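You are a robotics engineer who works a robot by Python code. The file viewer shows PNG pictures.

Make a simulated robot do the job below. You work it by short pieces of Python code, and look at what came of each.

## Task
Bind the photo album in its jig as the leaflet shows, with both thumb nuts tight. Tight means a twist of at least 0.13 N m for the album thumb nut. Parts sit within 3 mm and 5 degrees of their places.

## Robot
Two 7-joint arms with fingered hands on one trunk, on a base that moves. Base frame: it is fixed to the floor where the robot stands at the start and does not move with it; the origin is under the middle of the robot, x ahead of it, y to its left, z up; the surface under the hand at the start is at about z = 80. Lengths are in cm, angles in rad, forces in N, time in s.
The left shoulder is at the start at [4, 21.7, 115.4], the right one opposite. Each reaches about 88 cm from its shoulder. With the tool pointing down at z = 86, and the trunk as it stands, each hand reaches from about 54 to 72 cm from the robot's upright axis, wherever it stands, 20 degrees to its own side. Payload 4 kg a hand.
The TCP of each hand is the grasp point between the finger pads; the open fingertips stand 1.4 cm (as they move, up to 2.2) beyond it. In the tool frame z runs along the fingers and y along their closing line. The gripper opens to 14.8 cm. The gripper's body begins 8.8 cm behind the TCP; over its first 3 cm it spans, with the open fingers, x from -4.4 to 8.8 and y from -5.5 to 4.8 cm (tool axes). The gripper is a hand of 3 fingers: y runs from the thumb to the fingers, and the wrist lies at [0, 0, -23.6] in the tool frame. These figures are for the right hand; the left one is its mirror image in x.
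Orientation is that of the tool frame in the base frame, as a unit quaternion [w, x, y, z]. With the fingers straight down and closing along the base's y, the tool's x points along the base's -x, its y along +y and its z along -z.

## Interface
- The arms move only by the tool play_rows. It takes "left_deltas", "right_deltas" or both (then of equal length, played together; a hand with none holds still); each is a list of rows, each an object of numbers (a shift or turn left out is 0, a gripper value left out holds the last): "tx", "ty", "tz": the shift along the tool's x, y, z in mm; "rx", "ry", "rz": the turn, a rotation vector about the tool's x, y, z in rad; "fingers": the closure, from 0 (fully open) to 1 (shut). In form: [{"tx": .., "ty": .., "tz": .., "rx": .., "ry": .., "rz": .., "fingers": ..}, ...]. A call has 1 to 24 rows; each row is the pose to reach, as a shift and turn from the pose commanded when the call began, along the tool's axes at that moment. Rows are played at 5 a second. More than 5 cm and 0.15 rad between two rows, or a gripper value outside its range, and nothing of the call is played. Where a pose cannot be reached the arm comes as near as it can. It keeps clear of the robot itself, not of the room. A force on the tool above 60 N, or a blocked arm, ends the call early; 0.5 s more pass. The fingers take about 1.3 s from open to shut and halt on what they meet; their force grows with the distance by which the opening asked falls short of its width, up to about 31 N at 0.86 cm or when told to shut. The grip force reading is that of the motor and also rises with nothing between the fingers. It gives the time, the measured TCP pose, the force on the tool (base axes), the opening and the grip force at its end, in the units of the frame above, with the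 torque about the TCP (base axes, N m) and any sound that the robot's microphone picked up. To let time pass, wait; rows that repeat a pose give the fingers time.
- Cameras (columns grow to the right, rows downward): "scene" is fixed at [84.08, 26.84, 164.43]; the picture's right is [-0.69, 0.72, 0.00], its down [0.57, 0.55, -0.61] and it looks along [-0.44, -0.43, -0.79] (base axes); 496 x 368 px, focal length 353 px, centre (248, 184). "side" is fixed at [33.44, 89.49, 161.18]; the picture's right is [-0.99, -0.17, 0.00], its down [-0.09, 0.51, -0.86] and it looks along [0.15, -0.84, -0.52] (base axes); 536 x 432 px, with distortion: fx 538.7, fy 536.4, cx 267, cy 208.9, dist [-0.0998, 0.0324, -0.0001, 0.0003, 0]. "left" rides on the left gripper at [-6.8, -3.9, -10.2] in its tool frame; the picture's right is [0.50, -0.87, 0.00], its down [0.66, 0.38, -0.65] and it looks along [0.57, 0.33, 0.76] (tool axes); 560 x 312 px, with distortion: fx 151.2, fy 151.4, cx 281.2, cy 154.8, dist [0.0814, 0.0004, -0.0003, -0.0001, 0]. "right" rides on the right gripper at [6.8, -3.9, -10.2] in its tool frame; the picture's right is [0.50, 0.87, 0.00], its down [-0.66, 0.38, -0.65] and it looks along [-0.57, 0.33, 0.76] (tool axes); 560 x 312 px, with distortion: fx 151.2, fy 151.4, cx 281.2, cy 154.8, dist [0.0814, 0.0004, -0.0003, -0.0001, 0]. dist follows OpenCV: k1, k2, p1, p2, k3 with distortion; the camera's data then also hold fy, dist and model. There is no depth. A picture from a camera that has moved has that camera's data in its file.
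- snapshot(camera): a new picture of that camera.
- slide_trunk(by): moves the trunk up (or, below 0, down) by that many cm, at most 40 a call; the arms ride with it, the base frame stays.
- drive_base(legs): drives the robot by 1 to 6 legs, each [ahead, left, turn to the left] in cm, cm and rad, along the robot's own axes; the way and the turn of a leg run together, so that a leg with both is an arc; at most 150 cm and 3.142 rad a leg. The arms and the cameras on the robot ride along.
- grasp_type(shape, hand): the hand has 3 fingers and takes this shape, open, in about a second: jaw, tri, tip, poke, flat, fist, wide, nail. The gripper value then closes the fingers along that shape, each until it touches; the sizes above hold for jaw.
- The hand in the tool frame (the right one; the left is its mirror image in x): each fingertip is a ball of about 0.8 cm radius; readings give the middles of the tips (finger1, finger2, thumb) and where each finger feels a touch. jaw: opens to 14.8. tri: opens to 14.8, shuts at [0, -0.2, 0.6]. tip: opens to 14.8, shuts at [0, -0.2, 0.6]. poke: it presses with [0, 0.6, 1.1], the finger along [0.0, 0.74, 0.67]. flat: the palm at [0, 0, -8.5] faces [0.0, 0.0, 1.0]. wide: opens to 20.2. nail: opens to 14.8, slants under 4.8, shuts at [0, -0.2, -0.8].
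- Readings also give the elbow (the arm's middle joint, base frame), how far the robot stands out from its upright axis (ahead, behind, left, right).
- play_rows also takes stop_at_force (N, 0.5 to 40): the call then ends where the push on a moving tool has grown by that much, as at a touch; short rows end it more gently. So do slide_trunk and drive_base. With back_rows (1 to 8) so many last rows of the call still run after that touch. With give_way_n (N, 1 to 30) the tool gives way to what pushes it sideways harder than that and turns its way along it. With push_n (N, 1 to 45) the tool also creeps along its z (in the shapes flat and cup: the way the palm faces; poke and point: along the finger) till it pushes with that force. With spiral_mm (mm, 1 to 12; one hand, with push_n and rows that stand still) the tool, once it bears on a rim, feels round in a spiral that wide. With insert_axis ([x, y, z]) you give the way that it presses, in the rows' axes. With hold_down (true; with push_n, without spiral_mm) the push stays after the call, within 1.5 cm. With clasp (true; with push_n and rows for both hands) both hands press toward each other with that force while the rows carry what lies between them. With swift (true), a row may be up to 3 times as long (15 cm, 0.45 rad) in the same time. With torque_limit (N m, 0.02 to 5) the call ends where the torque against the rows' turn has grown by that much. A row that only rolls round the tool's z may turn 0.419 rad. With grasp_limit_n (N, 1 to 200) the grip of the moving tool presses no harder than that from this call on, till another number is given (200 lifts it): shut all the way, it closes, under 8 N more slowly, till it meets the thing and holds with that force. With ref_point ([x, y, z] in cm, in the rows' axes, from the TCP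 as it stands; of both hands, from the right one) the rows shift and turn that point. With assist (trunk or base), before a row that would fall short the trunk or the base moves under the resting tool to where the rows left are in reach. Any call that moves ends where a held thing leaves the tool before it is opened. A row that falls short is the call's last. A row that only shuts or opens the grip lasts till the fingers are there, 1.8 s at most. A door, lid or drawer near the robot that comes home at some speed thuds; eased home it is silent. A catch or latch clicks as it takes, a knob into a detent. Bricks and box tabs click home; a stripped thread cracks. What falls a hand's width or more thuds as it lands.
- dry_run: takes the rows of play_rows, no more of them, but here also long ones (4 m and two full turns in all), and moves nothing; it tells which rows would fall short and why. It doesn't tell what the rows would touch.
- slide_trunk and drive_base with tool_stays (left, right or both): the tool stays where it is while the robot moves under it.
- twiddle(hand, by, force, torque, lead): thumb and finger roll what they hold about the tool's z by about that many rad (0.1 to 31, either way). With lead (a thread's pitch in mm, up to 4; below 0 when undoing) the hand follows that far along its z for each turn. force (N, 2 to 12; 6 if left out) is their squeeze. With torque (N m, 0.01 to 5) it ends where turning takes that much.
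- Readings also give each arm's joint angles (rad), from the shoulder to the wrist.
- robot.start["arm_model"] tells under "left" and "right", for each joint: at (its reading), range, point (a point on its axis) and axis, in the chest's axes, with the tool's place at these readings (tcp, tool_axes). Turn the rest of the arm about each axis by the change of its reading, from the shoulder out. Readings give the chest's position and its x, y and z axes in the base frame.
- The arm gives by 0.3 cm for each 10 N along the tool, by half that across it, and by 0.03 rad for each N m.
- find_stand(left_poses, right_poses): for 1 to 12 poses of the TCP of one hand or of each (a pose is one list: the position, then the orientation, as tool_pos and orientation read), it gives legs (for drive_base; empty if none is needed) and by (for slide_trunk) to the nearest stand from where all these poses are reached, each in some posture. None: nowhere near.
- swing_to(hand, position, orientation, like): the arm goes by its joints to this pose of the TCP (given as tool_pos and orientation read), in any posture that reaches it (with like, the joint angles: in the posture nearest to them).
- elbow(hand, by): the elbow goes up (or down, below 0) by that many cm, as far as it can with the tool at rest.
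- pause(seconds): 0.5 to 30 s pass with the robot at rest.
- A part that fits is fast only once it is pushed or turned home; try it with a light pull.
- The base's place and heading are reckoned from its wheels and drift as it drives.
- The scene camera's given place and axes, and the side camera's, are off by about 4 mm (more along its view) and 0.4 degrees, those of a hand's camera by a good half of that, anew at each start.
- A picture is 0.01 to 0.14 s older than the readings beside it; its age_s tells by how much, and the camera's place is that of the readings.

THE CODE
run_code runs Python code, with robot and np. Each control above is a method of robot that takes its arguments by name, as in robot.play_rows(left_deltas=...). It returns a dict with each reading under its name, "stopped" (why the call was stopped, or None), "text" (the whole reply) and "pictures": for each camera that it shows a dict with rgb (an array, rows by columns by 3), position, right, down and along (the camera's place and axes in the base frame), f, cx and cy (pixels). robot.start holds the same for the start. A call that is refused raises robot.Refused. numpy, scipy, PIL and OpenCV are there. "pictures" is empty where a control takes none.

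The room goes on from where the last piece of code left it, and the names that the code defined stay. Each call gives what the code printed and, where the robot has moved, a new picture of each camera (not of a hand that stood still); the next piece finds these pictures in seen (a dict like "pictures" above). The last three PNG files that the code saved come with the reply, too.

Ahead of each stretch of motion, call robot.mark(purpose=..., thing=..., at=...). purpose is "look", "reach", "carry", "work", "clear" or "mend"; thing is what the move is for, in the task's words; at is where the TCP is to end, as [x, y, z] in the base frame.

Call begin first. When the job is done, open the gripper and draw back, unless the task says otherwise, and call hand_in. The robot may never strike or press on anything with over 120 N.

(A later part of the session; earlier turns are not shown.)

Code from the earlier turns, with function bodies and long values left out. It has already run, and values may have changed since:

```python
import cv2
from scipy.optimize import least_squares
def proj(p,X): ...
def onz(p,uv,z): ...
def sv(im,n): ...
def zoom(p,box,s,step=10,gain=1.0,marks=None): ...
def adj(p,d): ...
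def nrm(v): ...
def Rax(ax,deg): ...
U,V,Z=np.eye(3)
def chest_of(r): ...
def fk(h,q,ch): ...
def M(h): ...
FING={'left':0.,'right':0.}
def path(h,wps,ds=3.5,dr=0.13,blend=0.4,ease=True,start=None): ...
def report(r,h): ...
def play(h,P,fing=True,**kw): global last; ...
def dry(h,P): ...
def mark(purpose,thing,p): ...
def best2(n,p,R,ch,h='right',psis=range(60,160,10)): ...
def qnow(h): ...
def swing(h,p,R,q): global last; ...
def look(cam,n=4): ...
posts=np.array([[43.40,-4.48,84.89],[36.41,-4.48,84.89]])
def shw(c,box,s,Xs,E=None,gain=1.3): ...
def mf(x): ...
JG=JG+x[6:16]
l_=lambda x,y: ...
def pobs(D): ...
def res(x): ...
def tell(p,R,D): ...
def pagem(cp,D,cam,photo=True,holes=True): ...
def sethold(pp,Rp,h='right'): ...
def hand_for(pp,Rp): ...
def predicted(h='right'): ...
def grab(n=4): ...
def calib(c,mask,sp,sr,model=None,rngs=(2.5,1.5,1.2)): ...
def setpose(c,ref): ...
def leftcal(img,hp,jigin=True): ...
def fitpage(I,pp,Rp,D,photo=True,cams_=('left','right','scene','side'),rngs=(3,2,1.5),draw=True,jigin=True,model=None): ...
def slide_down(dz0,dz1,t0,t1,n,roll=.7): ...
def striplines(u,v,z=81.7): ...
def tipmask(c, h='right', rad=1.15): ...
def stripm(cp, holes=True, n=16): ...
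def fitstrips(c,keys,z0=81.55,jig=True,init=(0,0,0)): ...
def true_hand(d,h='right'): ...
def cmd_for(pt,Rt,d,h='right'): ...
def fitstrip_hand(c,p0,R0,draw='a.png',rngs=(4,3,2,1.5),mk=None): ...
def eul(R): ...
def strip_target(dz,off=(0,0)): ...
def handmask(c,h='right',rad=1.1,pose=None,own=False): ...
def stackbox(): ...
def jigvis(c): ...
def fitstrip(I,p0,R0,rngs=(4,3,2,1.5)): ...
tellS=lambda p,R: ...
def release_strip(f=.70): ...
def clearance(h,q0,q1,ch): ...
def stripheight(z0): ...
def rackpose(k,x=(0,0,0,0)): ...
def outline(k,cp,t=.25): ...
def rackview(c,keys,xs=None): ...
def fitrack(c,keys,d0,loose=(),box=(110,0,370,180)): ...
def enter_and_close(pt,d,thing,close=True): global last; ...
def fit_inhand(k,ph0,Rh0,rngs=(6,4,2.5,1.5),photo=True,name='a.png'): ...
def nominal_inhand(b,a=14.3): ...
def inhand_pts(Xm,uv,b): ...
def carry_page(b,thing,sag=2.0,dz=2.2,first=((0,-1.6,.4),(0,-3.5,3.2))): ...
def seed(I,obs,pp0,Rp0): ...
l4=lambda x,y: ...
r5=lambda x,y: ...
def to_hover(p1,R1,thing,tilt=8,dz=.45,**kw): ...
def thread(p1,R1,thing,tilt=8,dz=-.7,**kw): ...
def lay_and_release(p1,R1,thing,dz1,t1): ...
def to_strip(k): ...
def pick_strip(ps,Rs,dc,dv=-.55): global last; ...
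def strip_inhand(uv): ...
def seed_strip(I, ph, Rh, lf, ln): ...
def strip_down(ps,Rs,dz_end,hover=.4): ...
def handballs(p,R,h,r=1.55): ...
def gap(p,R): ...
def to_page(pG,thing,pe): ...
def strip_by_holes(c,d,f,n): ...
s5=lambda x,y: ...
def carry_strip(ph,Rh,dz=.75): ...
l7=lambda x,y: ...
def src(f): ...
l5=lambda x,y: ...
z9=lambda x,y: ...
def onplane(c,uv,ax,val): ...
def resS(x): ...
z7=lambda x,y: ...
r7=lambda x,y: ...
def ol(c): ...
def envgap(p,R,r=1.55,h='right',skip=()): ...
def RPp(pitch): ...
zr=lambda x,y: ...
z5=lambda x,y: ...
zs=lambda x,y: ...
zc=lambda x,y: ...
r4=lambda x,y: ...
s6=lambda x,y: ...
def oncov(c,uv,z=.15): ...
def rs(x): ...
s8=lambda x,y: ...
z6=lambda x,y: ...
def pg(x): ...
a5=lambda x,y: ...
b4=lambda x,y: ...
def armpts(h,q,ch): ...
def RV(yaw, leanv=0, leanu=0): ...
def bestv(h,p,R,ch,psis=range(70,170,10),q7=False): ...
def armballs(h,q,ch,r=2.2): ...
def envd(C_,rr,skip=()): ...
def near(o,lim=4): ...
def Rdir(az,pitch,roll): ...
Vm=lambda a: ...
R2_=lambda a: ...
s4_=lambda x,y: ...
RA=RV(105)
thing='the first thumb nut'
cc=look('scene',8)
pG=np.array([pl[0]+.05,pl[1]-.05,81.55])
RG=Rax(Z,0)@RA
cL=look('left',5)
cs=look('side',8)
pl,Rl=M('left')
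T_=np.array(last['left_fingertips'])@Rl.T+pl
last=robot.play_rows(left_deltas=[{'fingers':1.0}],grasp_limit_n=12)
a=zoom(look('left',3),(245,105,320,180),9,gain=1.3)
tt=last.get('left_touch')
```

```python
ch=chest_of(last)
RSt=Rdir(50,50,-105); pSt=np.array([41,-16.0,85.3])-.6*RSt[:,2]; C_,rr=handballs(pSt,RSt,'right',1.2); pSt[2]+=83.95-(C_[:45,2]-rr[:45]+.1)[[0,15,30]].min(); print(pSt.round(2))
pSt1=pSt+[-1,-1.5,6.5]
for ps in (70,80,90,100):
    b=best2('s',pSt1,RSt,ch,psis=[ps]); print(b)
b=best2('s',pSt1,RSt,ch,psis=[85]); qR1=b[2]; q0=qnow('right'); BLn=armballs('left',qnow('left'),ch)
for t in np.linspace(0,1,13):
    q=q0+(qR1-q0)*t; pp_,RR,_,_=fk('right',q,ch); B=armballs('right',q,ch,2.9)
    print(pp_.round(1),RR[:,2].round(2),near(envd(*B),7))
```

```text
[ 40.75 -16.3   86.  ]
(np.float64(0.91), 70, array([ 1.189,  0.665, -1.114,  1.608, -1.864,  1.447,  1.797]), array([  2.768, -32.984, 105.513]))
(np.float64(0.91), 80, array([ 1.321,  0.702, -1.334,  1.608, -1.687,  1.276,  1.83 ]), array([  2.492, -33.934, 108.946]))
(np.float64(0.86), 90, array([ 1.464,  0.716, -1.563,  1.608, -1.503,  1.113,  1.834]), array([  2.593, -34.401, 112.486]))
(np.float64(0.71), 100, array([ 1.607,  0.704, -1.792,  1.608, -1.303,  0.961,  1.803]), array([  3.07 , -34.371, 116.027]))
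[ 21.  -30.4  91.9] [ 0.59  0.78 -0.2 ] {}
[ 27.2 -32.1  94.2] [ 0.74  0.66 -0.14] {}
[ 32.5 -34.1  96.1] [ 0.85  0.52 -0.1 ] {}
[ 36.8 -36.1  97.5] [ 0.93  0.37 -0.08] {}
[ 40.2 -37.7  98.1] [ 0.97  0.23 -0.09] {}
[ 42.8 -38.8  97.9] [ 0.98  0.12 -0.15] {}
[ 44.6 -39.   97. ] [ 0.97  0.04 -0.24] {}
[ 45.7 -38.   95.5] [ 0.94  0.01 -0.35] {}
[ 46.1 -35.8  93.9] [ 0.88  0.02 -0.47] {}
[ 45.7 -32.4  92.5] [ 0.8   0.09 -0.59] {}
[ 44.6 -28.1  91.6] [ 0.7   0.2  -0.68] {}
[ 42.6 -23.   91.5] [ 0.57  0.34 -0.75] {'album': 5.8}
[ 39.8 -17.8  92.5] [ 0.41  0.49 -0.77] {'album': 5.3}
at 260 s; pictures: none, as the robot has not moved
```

```python
mark('reach','the photo album',pSt)
swing('right',pSt1,RSt,qR1)
P=path('right',[(pSt+[0,0,2.2],RSt,.88),(pSt+[0,0,1.0],RSt,.93)],ds=1.1)
r=play('right',P,stop_at_force=3)
cR=look('right',6); pr,Rr=M('right')
JP=np.array([[JG[5],JG[7],JG[9]],[JG[6],JG[7],JG[9]],*posts,[34.1,-3.09,83.93],[45.7,-3.09,83.93]])
sv(shw(cR,(280,20,480,180),6,[JP],gain=1.4),'a.png'); print(proj(cR,JP).round(1)); print((np.array(last['right_fingertips'])@Rr.T+pr).round(2))
```

```text
right t 264.8 stopped None p [ 39.79 -17.8   92.59] F [ 0.2 -0.8  0. ] T [-0.03  0.02  0.02] w 4.17 grip 0.0 q [1.407, 0.719, -1.456, 1.635, -1.599, 1.187, 1.862]
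    left_touch : [[-0.93, 0.54, 0.48], [0.82, 0.67, 0.51], [-0.07, -0.89, 0.54]]
right t 267.9 stopped None p [ 40.66 -16.17  86.93] F [-0.3  0.9  0.2] T [-0.02  0.    0.03] w 1.11 grip 0.1 q [1.307, 0.67, -1.477, 1.602, -1.644, 1.089, 1.876]
    left_touch : [[-1.02, 0.6, 0.54], [0.86, 0.66, 0.55], [-0.02, -0.94, 0.49]]
    right joints allow a turn about the tool's z of : [1.222, -4.712]
   err [-0.09  0.12 -0.07] [-0.07  0.02  0.06]
[[445.4 -49.6]
 [333.7 104.1]
 [348.8 112.2]
 [400.8  55.9]
 [437.    8.9]
 [342.5 115.1]]
[[ 40.34 -15.52  86.81]
 [ 41.49 -16.19  87.02]
 [ 40.55 -16.8   85.97]]
at 268 s; pictures: scene, right, side, a.png
```

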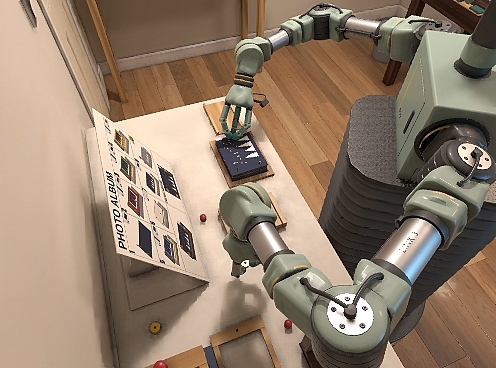

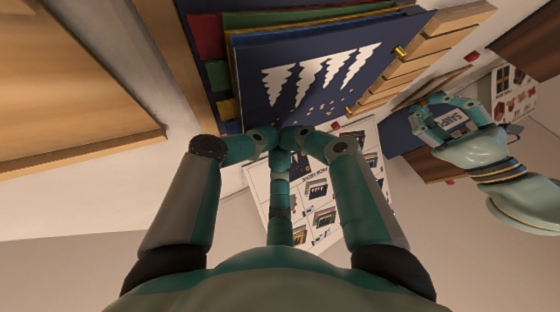

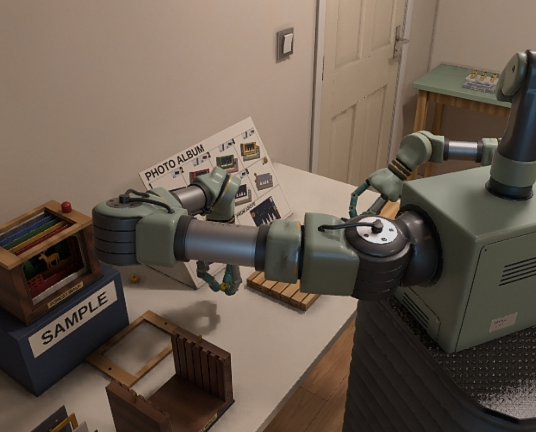

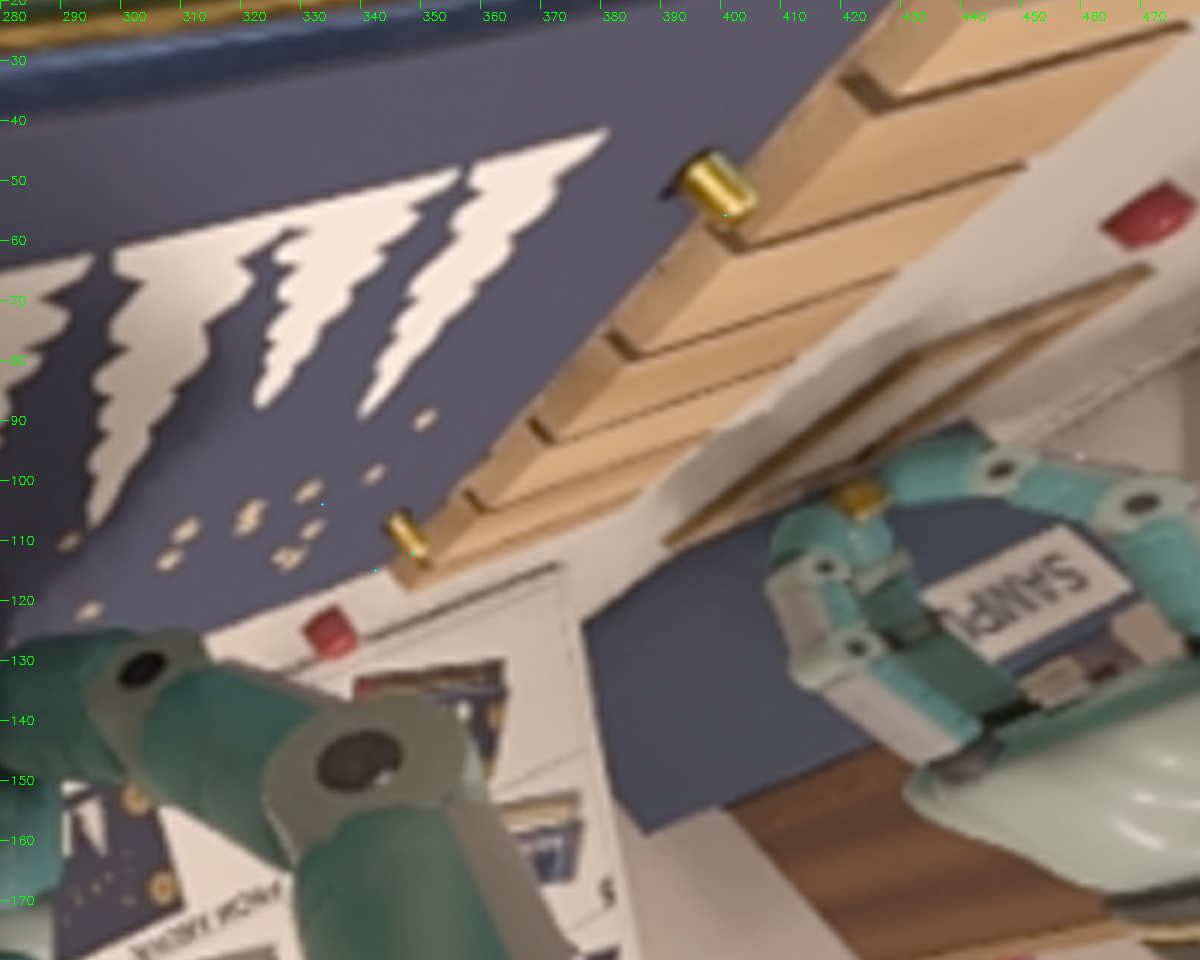

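```python
p0,R0=M('right'); mark('work','the photo album',p0+[0,0,-1.3])
r=play('right',[(p0+[0,0,-d_],R0,.93) for d_ in (.45,.8,1.0,1.15,1.3,1.45,1.6)],stop_at_force=2.5)
cR=look('right',8); sv(zoom(cR,(320,30,440,135),10,gain=1.4),'a.png')
RF=RV(108); pF=np.array([posts[0,0]-.1,posts[0,1]+.25,88.2]); p0,R0=M('left')
P=path('left',[(p0+[-1.5,-6,3],R0),(pF+[.8,4,1.5],RF),(pF,RF)],ds=3.0)
ch=chest_of(last); b=bestv('left',pF,RF,ch,[100],q7=True); print(b)
A_,B_=armballs('left',b[2],ch),armballs('right',qnow('right'),ch,1.2); print('arm gap',(np.linalg.norm(A_[0][:,None]-B_[0][None],axis=2)-A_[1][:,None]-B_[1][None]).min().round(1))
if dry('left',P):
    mark('carry',thing,pF); play('left',P); print(last['left_fingertips'])
cL=look('left',8); cR=look('right',8)
sv(np.hstack([zoom(cL,(200,90,320,195),7,gain=1.4),zoom(cR,(320,60,440,165),7,gain=1.4)]),'b.png')
```

```text
right t 269.4 stopped stopped in row 5 (right hand): the force on the tool changed by as much as was asked; the commanded pose now lies on the row's line, as far along as the tool got p [ 40.57 -16.18  86.18] F [1.1 0.5 2.3] T [-0.01 -0.05 -0.01] w 1.13 grip 0.1 q [1.292, 0.668, -1.478, 1.595, -1.646, 1.079, 1.869]
    left_touch : [[-0.93, 0.56, 0.48], [0.83, 0.7, 0.46], [-0.05, -0.91, 0.59]]
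    right_touch : [None, None, [0.5, -1.26, 1.46]]
    right joints allow a turn about the tool's z of : [1.222, -4.712]
    stopped in row 5 (right hand) : the force on the tool changed by as much as was asked; the commanded pose now lies on the row's line, as far along as the tool got
   err [-0.1  -0.    0.85] [ 0.1  -0.04  0.12]
(0.72, 100, array([ 1.628,  0.319, -1.77 ,  1.639, -2.031,  1.664,  2.25 ]), array([ 49.742,  22.496, 116.661]))
arm gap 6.8
dry: 12 every row is in reach
left t 272.5 stopped None p [43.47 -4.35 88.34] F [-0.1 -0.4 -0.3] T [ 0.   -0.01 -0.02] w 1.64 grip 12.3 q [1.627, 0.33, -1.751, 1.66, -2.053, 1.682, 2.25]
    left_touch : [[-0.96, 0.62, 0.44], [0.9, 0.77, 0.48], [-0.09, -0.85, 0.48]]
    right_touch : [None, None, [0.42, -1.51, 1.41]]
    left joints allow a turn about the tool's z of : [5.236, -1.222]
   err [ 0.18 -0.11  0.14] [-0.03 -0.23 -0.23]
[[-1.35, 0.93, 0.46], [1.36, 0.77, 0.45], [-0.02, -1.42, 0.52]]
at 272 s; pictures: scene, right, left, side, a.png, b.png
```

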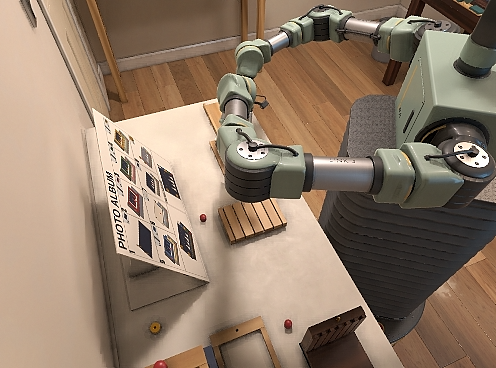

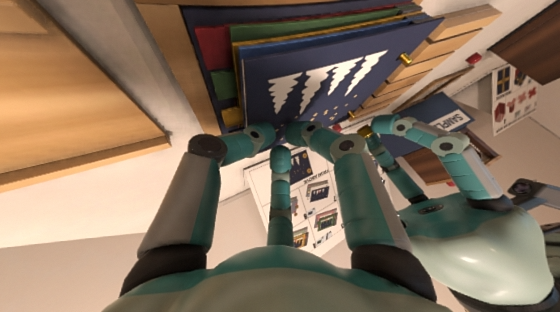

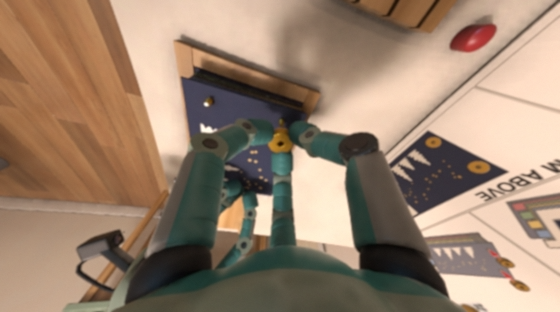

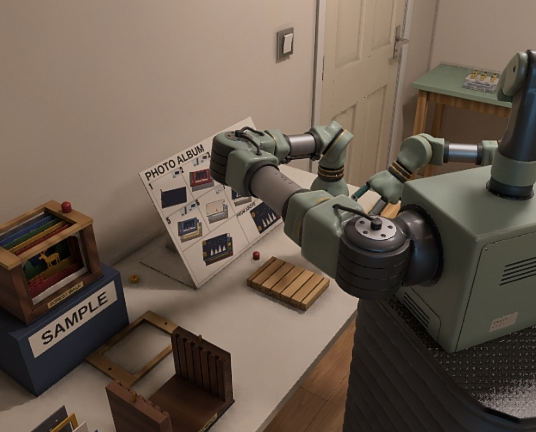

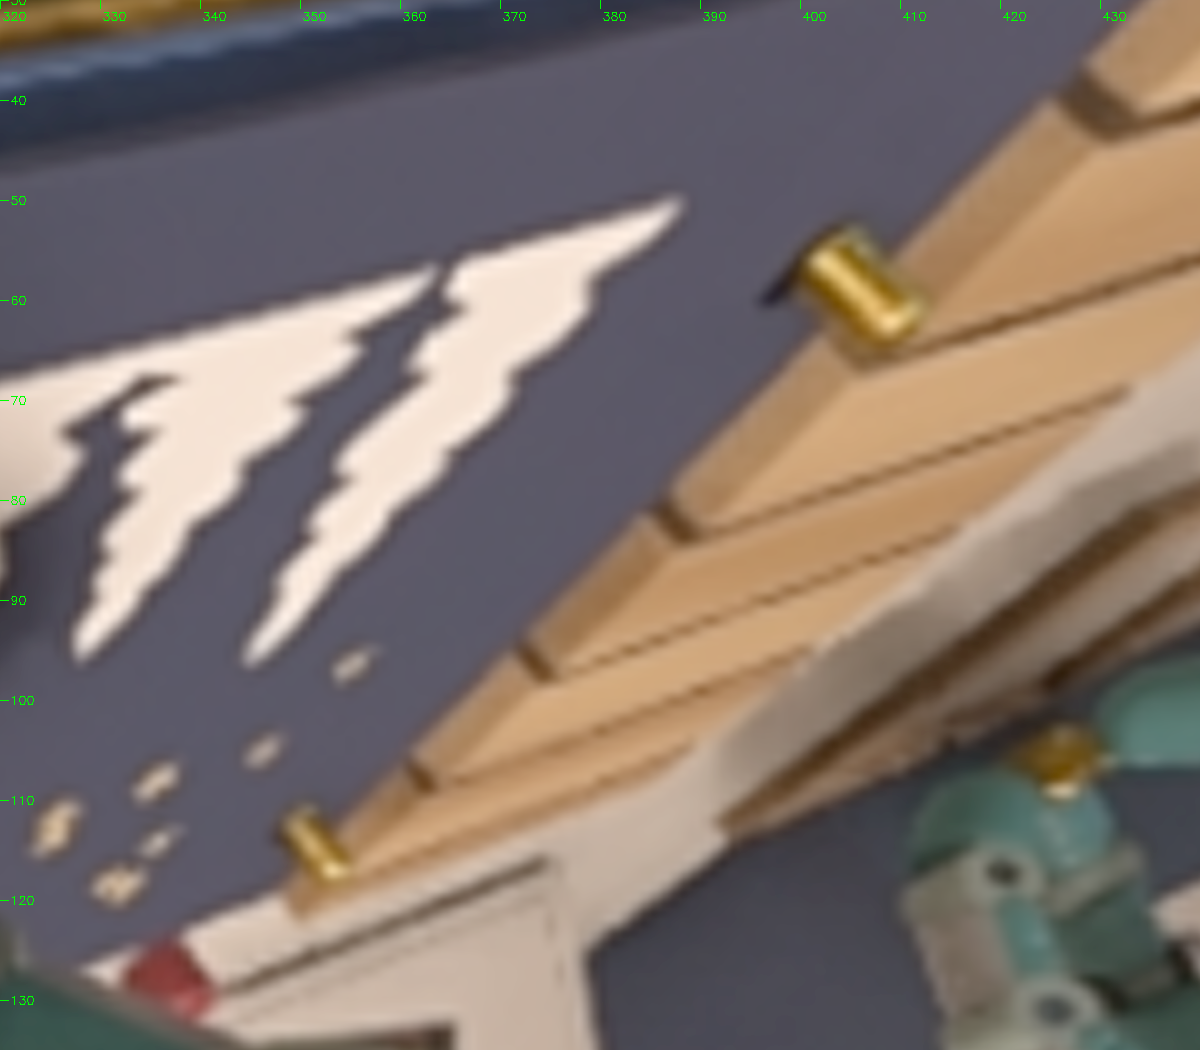

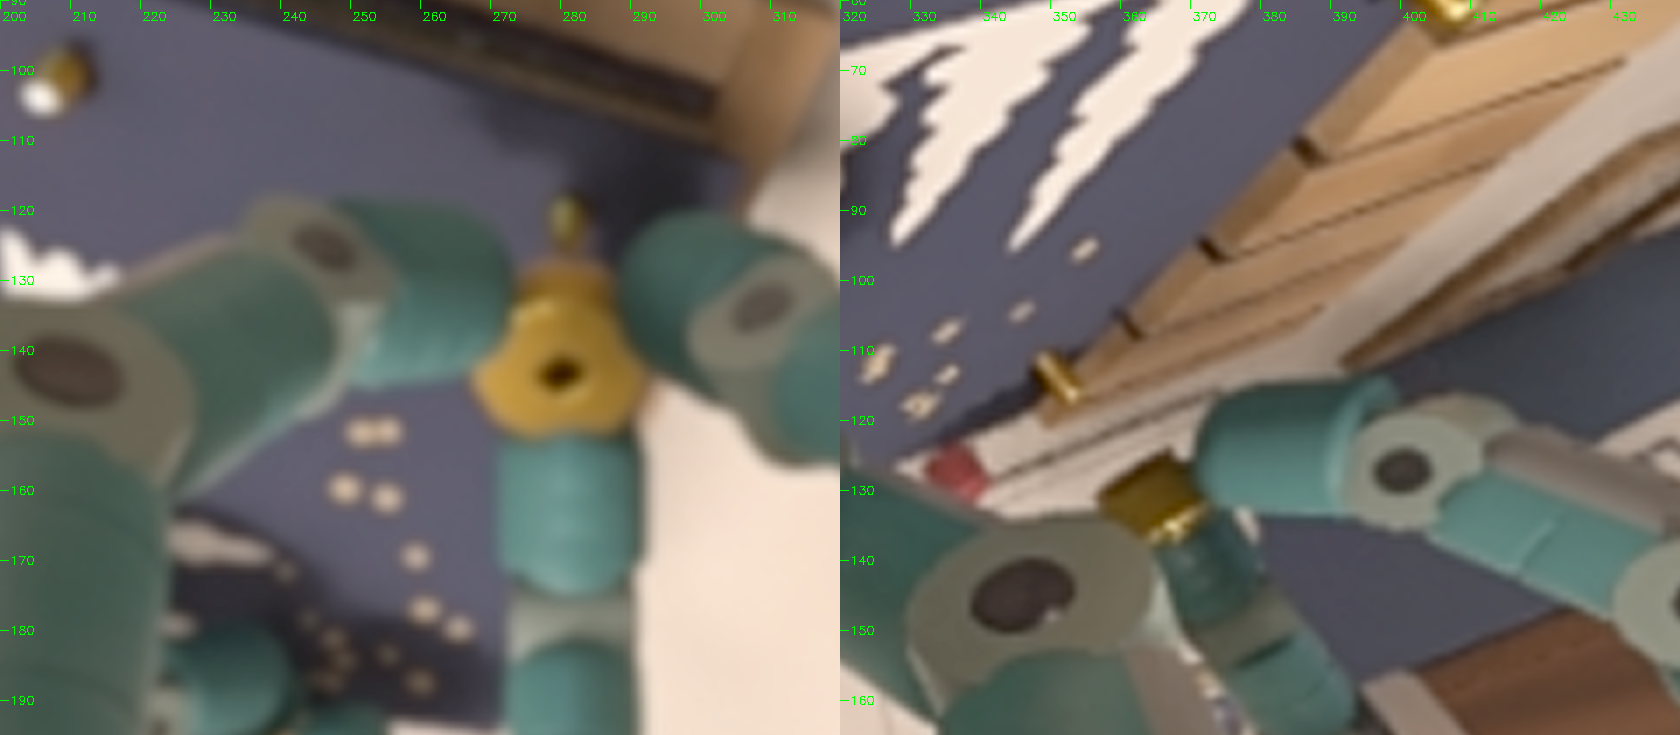

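```python
cL=look('left',12); cR=look('right',12)
sv(np.hstack([zoom(cL,(262,110,302,156),18,gain=1.6),zoom(cR,(340,102,386,148),18,gain=1.6)]),'a.png')
sv(np.hstack([zoom(cL,(165,30,330,125),6,gain=1.4),cv2.resize(zoom(cR,(390,45,420,75),19,gain=1.4),(570,570))]),'b.png')
```

```text
at 272 s; pictures: a.png, b.png
```

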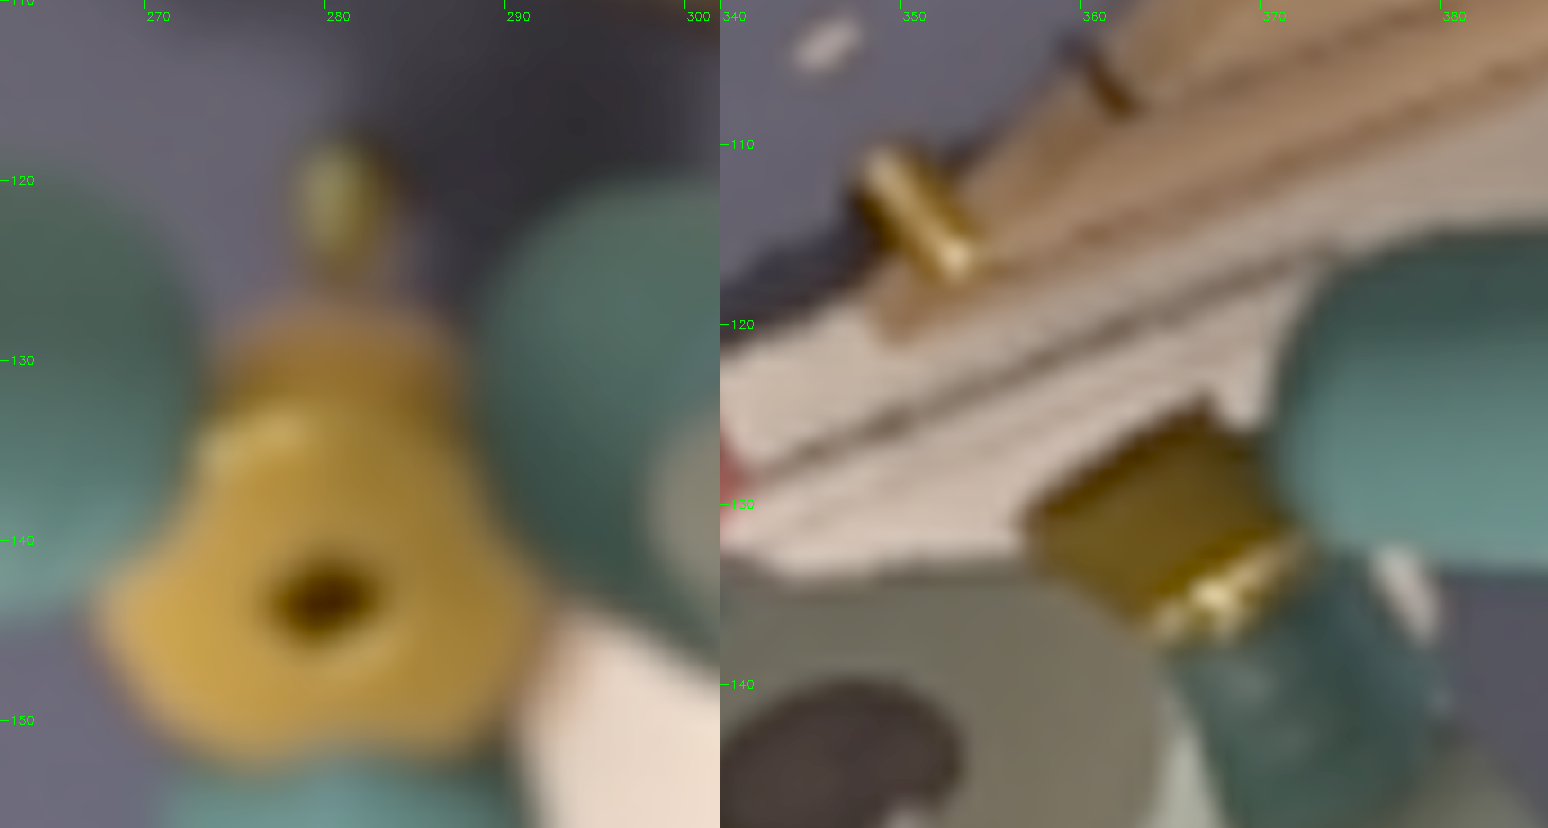

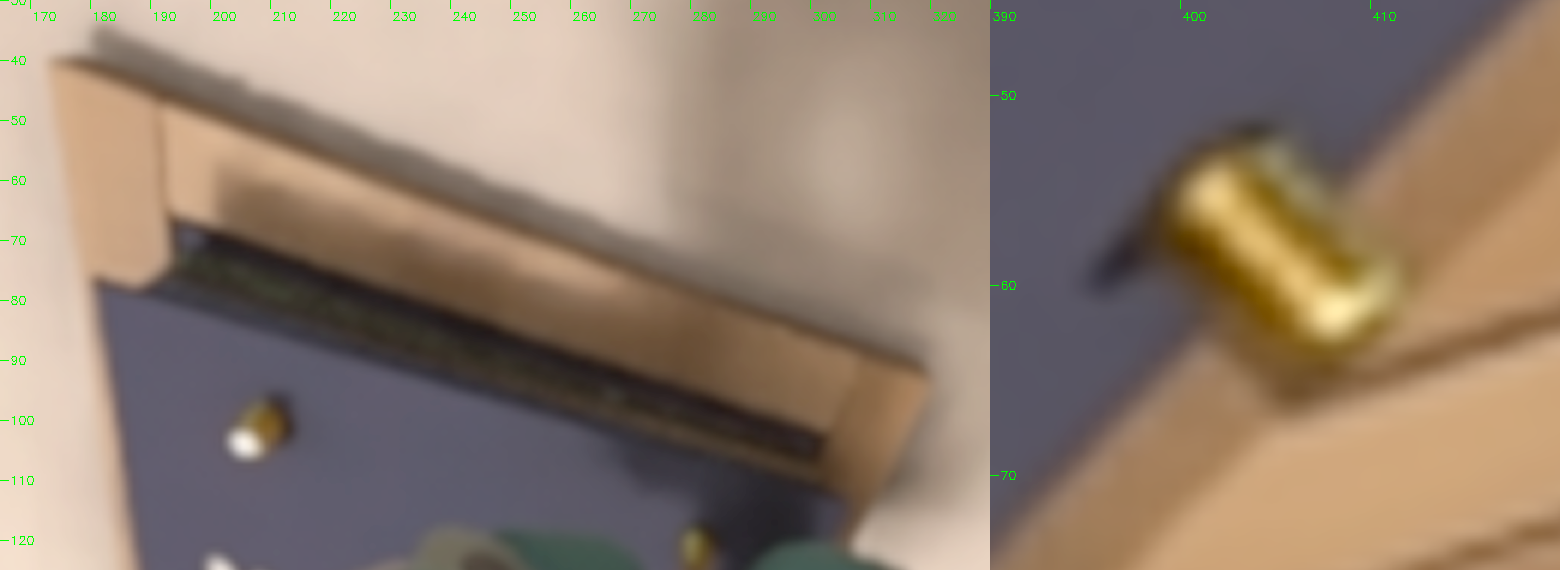

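```python
CT=83.93
def nutfit(cL,cR,oL,oR,nL,nR,k,dL0=np.zeros(6),dR0=np.zeros(6),h=1.2):
    pl,Rl=M('left'); X0=pl+Rl@[-.1,.08,.3]
    def rs(x):
        a,b=adj(cL,x[:6]),adj(cR,x[6:12]); N=X0+x[12:15]; r=[(x[:3]-dL0[:3])/.4,(x[3:6]-dL0[3:])/.006,(x[6:9]-dR0[:3])/.4,(x[9:12]-dR0[3:])/.006,[(x[15]-h)/.06]]
        r+=[(proj(a,np.array(X,float)[None])[0]-uv)/s for X,uv,s in oL]+[(proj(b,np.array(X,float)[None])[0]-uv)/s for X,uv,s in oR]
        r+=[(proj(a,N[None])[0]-nL)/.3,(proj(b,(N-[0,0,x[15]])[None])[0]-nR)/.3]
        return np.concatenate(r)
    s=least_squares(rs,np.r_[dL0,dR0,0,0,0,h]); x=s.x; N=X0+x[12:15]; sd=np.sqrt(np.diag(np.linalg.inv(s.jac.T@s.jac)))
    print('res',s.fun[13:].round(1)); print('dL',x[:3].round(2),np.degrees(x[3:6]).round(2),'dR',x[6:9].round(2),np.degrees(x[9:12]).round(2),'h',x[15].round(2))
    off=N-[0,0,x[15]]-posts[k]; print('nut bottom - tip',off.round(2),'sd',sd[12:15].round(2)); pt,Rt=true_hand(x[:6],'left'); print('nut top in tool',(Rt.T@(N-pt)).round(2),'hand tilt',np.degrees(Rt[:2,2]).round(1))
    return off,x[:6],x[6:12]
PB=posts.copy(); PB[:,2]=CT
oL=[(posts[1],(205.8,103.8),.3),(PB[1],(209.4,100.2),.6),(PB[0],(281.0,120.0),.4),(posts[0],(280.8,124.3),.7),((JG[5],JG[7],JG[9]),(173.2,40.2),.8),((JG[6],JG[7],JG[9]),(319.5,92.5),.8)]
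oR=[(PB[0],(349.5,112.0),.35),(posts[0],(353.5,117.0),.35),(PB[1],(402.4,55.3),.5),(posts[1],(409.3,62.3),.5)]
off,dL,dRr=nutfit(cL,cR,oL,oR,(279.9,143.4),(361.75,127.4),0)
```

```text
res [ 0.3  0.1  0.3 -1.  -0.7  0.8 -0.   1.  -0.  -0.5  1.2  0.7 -0.2 -1.6  0.9  0.5 -1.2 -0.6  0.7  0.8 -0.3 -0.5 -0.3  0.8]
dL [-0.04 -0.23 -0.18] [-0.01 -0.37 -0.46] dR [ 0.13 -0.08 -0.05] [0.   0.03 0.07] h 1.24
nut bottom - tip [-0.08 -0.12  1.69] sd [0.04 0.05 0.06]
nut top in tool [-0.09  0.09  0.36] hand tilt [ 0.6 -0. ]
at 272 s; pictures: none, as the robot has not moved
```

```python
p0,R0=M('left'); pe=p0-off+[0,0,.35]; RF=Rax(V,.4)@R0 if False else R0
mark('carry',thing,pe)
r=play('left',path('left',[(pe,R0)],ds=.4))
cL=look('left',10); cR=look('right',10)
sv(np.hstack([zoom(cL,(262,110,302,156),18,gain=1.6),zoom(cR,(340,102,386,148),18,gain=1.6)]),'a.png')
sv(zoom(cL,(165,30,330,135),6,gain=1.4),'b.png')
```

```text
left t 274.1 stopped None p [43.35 -4.31 86.96] F [ 0.8  0.8 -0.4] T [-0.01  0.03  0.  ] w 1.69 grip 11.8 q [1.6, 0.33, -1.758, 1.658, -2.066, 1.667, 2.264]
    left_touch : [[-1.03, 0.64, 0.52], [0.86, 0.76, 0.52], [-0.12, -0.91, 0.52]]
    right_touch : [None, None, [0.43, -1.41, 1.48]]
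    left joints allow a turn about the tool's z of : [5.236, -1.222]
   err [-0.2  -0.07 -0.04] [-0.1   0.13  0.25]
at 274 s; pictures: scene, left, side, a.png, b.png
```

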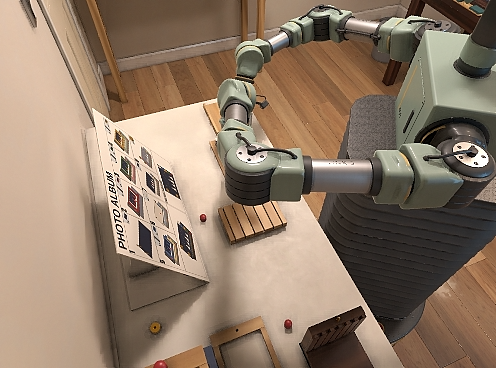

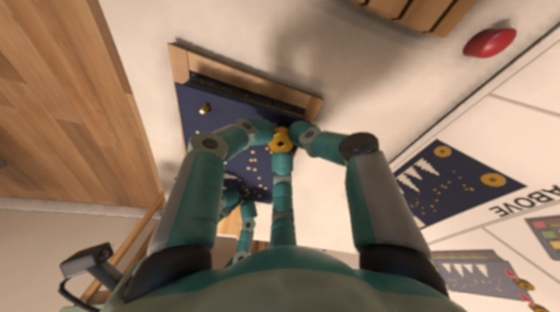

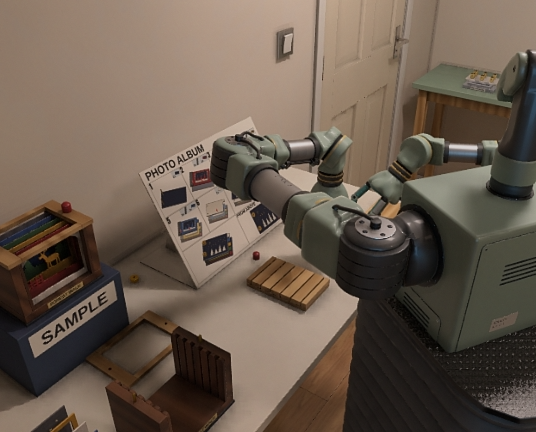

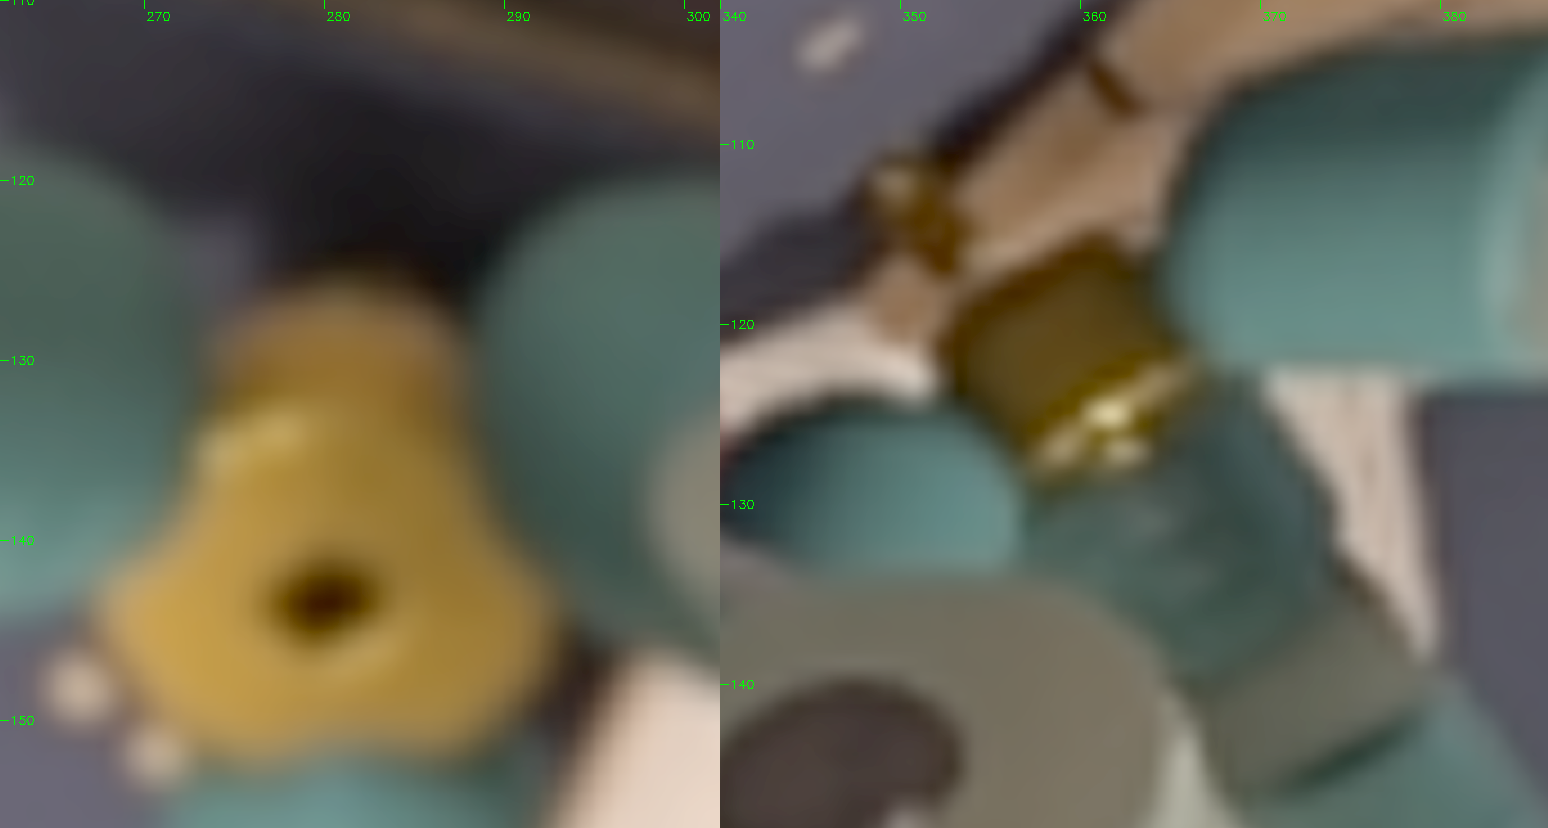

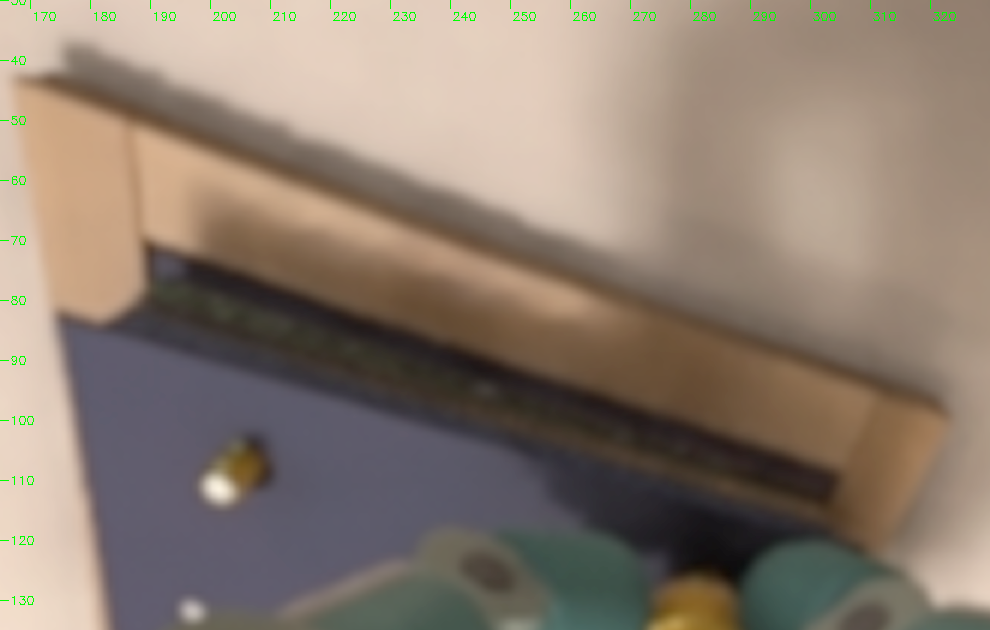

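```python
b6=lambda x,y:(165+x/6,30+y/6)
oL=[(posts[1],b6(219,488),.3),(PB[1],b6(245,463),.6),((JG[5],JG[7],JG[9]),b6(13,80),.8),((JG[6],JG[7],JG[9]),b6(950,417),.8)]
off,dL,dRr=nutfit(cL,cR,oL,oR,(279.9,143.4),(356.6,117.7),0,dL,dRr)
```

```text
res [ 0.3  1.1 -0.  -0.6 -0.2 -0.7  0.8  0.1 -0.1 -1.6  1.   0.5 -1.2 -0.7  0.7  0.6 -0.4 -0.6 -0.3  1. ]
dL [-0.04 -0.21 -0.18] [ 0.14 -0.27 -0.3 ] dR [ 0.15 -0.1  -0.07] [-0.01 -0.03  0.18] h 1.25
nut bottom - tip [-0.21  0.01  0.31] sd [0.04 0.05 0.06]
nut top in tool [-0.12  0.07  0.31] hand tilt [0.4 0. ]
at 274 s; pictures: none, as the robot has not moved
```

```python
p0,R0=M('left'); d_=np.array([.22,0,0])
mark('carry',thing,p0+d_+[0,0,-.6])
r=play('left',[(p0+d_*a+[0,0,-z_],R0,1.) for a,z_ in[(.7,0),(1,.05),(1,.15),(1,.28),(1,.4),(1,.52),(1,.64),(1,.76)]],stop_at_force=2.5)
cL=look('left',10); cR=look('right',10); print(last['left_fingertips'])
sv(np.hstack([zoom(cL,(262,110,302,156),18,gain=1.6),zoom(cR,(340,102,386,148),18,gain=1.6)]),'a.png')
sv(zoom(cL,(160,30,330,135),6,gain=1.4),'b.png')
```

```text
left t 276.0 stopped stopped in row 7 (left hand): the force on the tool changed by as much as was asked; the commanded pose now lies on the row's line, as far along as the tool got p [43.62 -4.24 86.67] F [0.9 0.7 1.3] T [-0.01 -0.04  0.  ] w 1.68 grip 12.8 q [1.593, 0.332, -1.759, 1.648, -2.068, 1.662, 2.255]
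    left_touch : [[-1.0, 0.6, 0.5], [0.76, 0.7, 0.5], [-0.08, -0.92, 0.37]]
    right_touch : [None, None, [0.44, -1.52, 1.36]]
    left joints allow a turn about the tool's z of : [5.236, -1.222]
    stopped in row 7 (left hand) : the force on the tool changed by as much as was asked; the commanded pose now lies on the row's line, as far along as the tool got
   err [0.05 0.07 0.47] [0.13 0.1  0.16]
[[-1.38, 0.79, 0.45], [1.36, 0.77, 0.45], [-0.02, -1.42, 0.52]]
at 276 s; pictures: scene, left, side, a.png, b.png
```

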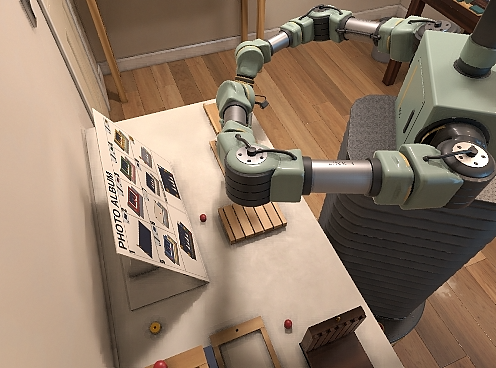

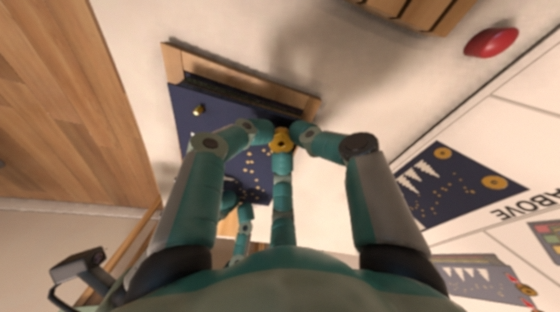

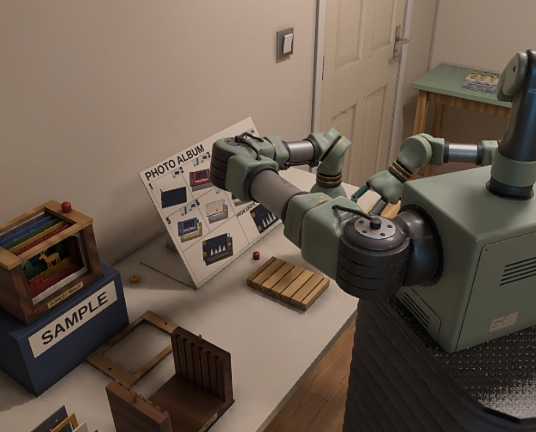

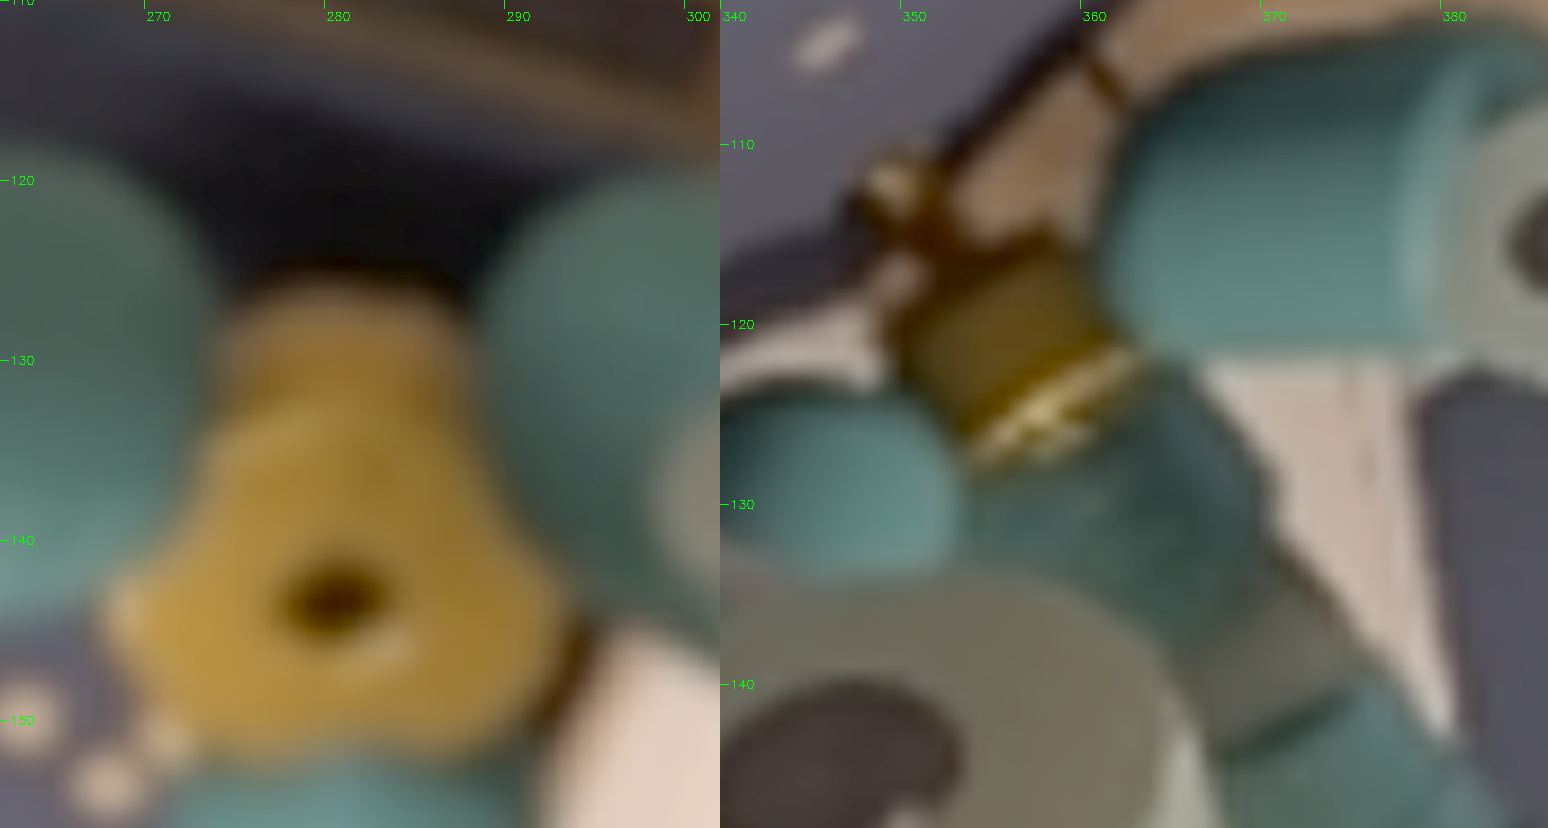

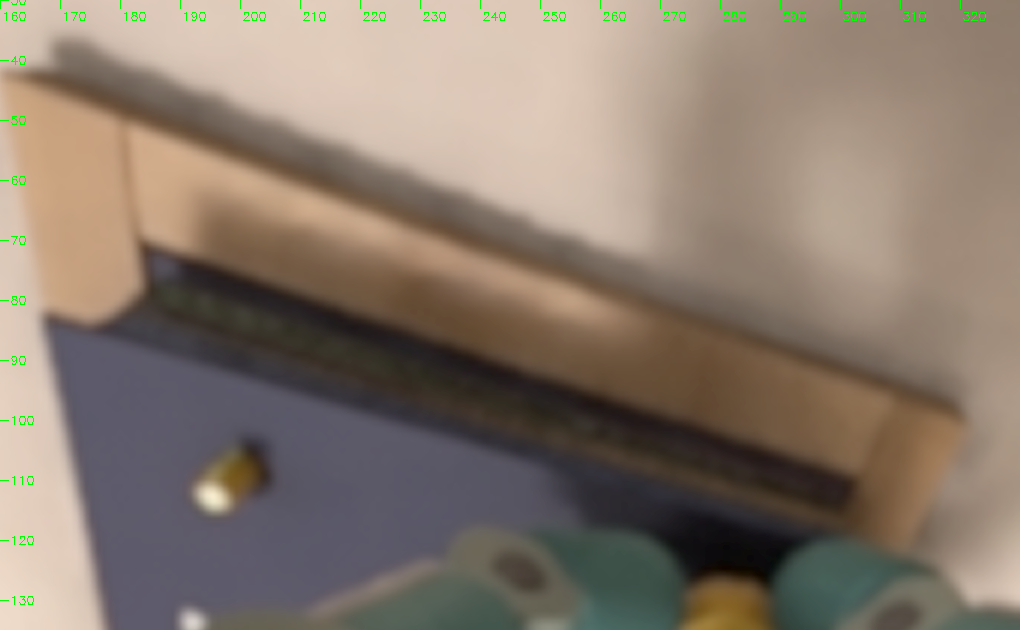

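```python
b6=lambda x,y:(160+x/6,30+y/6)
oL=[(posts[1],b6(212,497),.3),(PB[1],b6(242,468),.6),((JG[5],JG[7],JG[9]),b6(0,76),.8),((JG[6],JG[7],JG[9]),b6(968,421),.8)]
off,dL,dRr=nutfit(cL,cR,oL,oR,(280.5,143.3),(353.4,117.4),0,dL,dRr)
print(robot.twiddle.__doc__)
```

```text
res [ 0.3  0.4 -0.3 -0.1 -0.  -0.6  0.5  0.7 -0.3 -1.5  0.9  0.6 -1.1 -0.6  0.8  0.7 -0.3 -0.4 -0.2  0.6]
dL [ 0.02 -0.24 -0.27] [ 0.2  -0.3  -0.39] dR [ 0.17 -0.12 -0.09] [-0.04 -0.06  0.25] h 1.23
nut bottom - tip [ 0.16  0.09 -0.04] sd [0.04 0.05 0.06]
nut top in tool [-0.1   0.02  0.3 ] hand tilt [0.3 0.2]
None
at 276 s; pictures: none, as the robot has not moved
```

```python
p0,R0=M('left'); d_=np.array([-.15,-.08,0])
mark('work',thing,p0+d_)
r=play('left',[(p0+d_*a,R0,1.) for a in (.4,.75,1,1,1)],push_n=3)
print([l for l in last['text'].split('\n') if 'mean' in l or 'push' in l or 'sound' in l or 'heard' in l])
cL=look('left',10); cR=look('right',10); print(last['left_fingertips'])
sv(np.hstack([zoom(cL,(262,110,302,156),18,gain=1.6),zoom(cR,(340,102,386,148),18,gain=1.6)]),'a.png')
sv(zoom(cL,(160,30,330,135),6,gain=1.4),'b.png')
```

```text
left t 277.6 stopped None p [43.48 -4.38 86.24] F [-0.2 -0.1 -0.8] T [-0.01 -0.02 -0.02] w 1.68 grip 12.0 q [1.585, 0.326, -1.761, 1.648, -2.075, 1.655, 2.264]
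    left_mean force : [-0.28, 0.05, -0.51]
    left_touch : [[-1.05, 0.6, 0.48], [0.93, 0.7, 0.46], [-0.13, -0.93, 0.54]]
    right_mean force : [0.18, 0.41, 2.0]
    right_touch : [None, None, [0.49, -1.41, 1.51]]
    left joints allow a turn about the tool's z of : [5.236, -1.222]
   err [ 0.02 -0.06 -0.43] [-0.11  0.02 -0.25]
['left_mean force: [-0.28, 0.05, -0.51]', 'right_mean force: [0.18, 0.41, 2.0]']
[[-1.38, 0.79, 0.45], [1.36, 0.77, 0.45], [-0.02, -1.42, 0.52]]
at 278 s; pictures: scene, left, side, a.png, b.png
```

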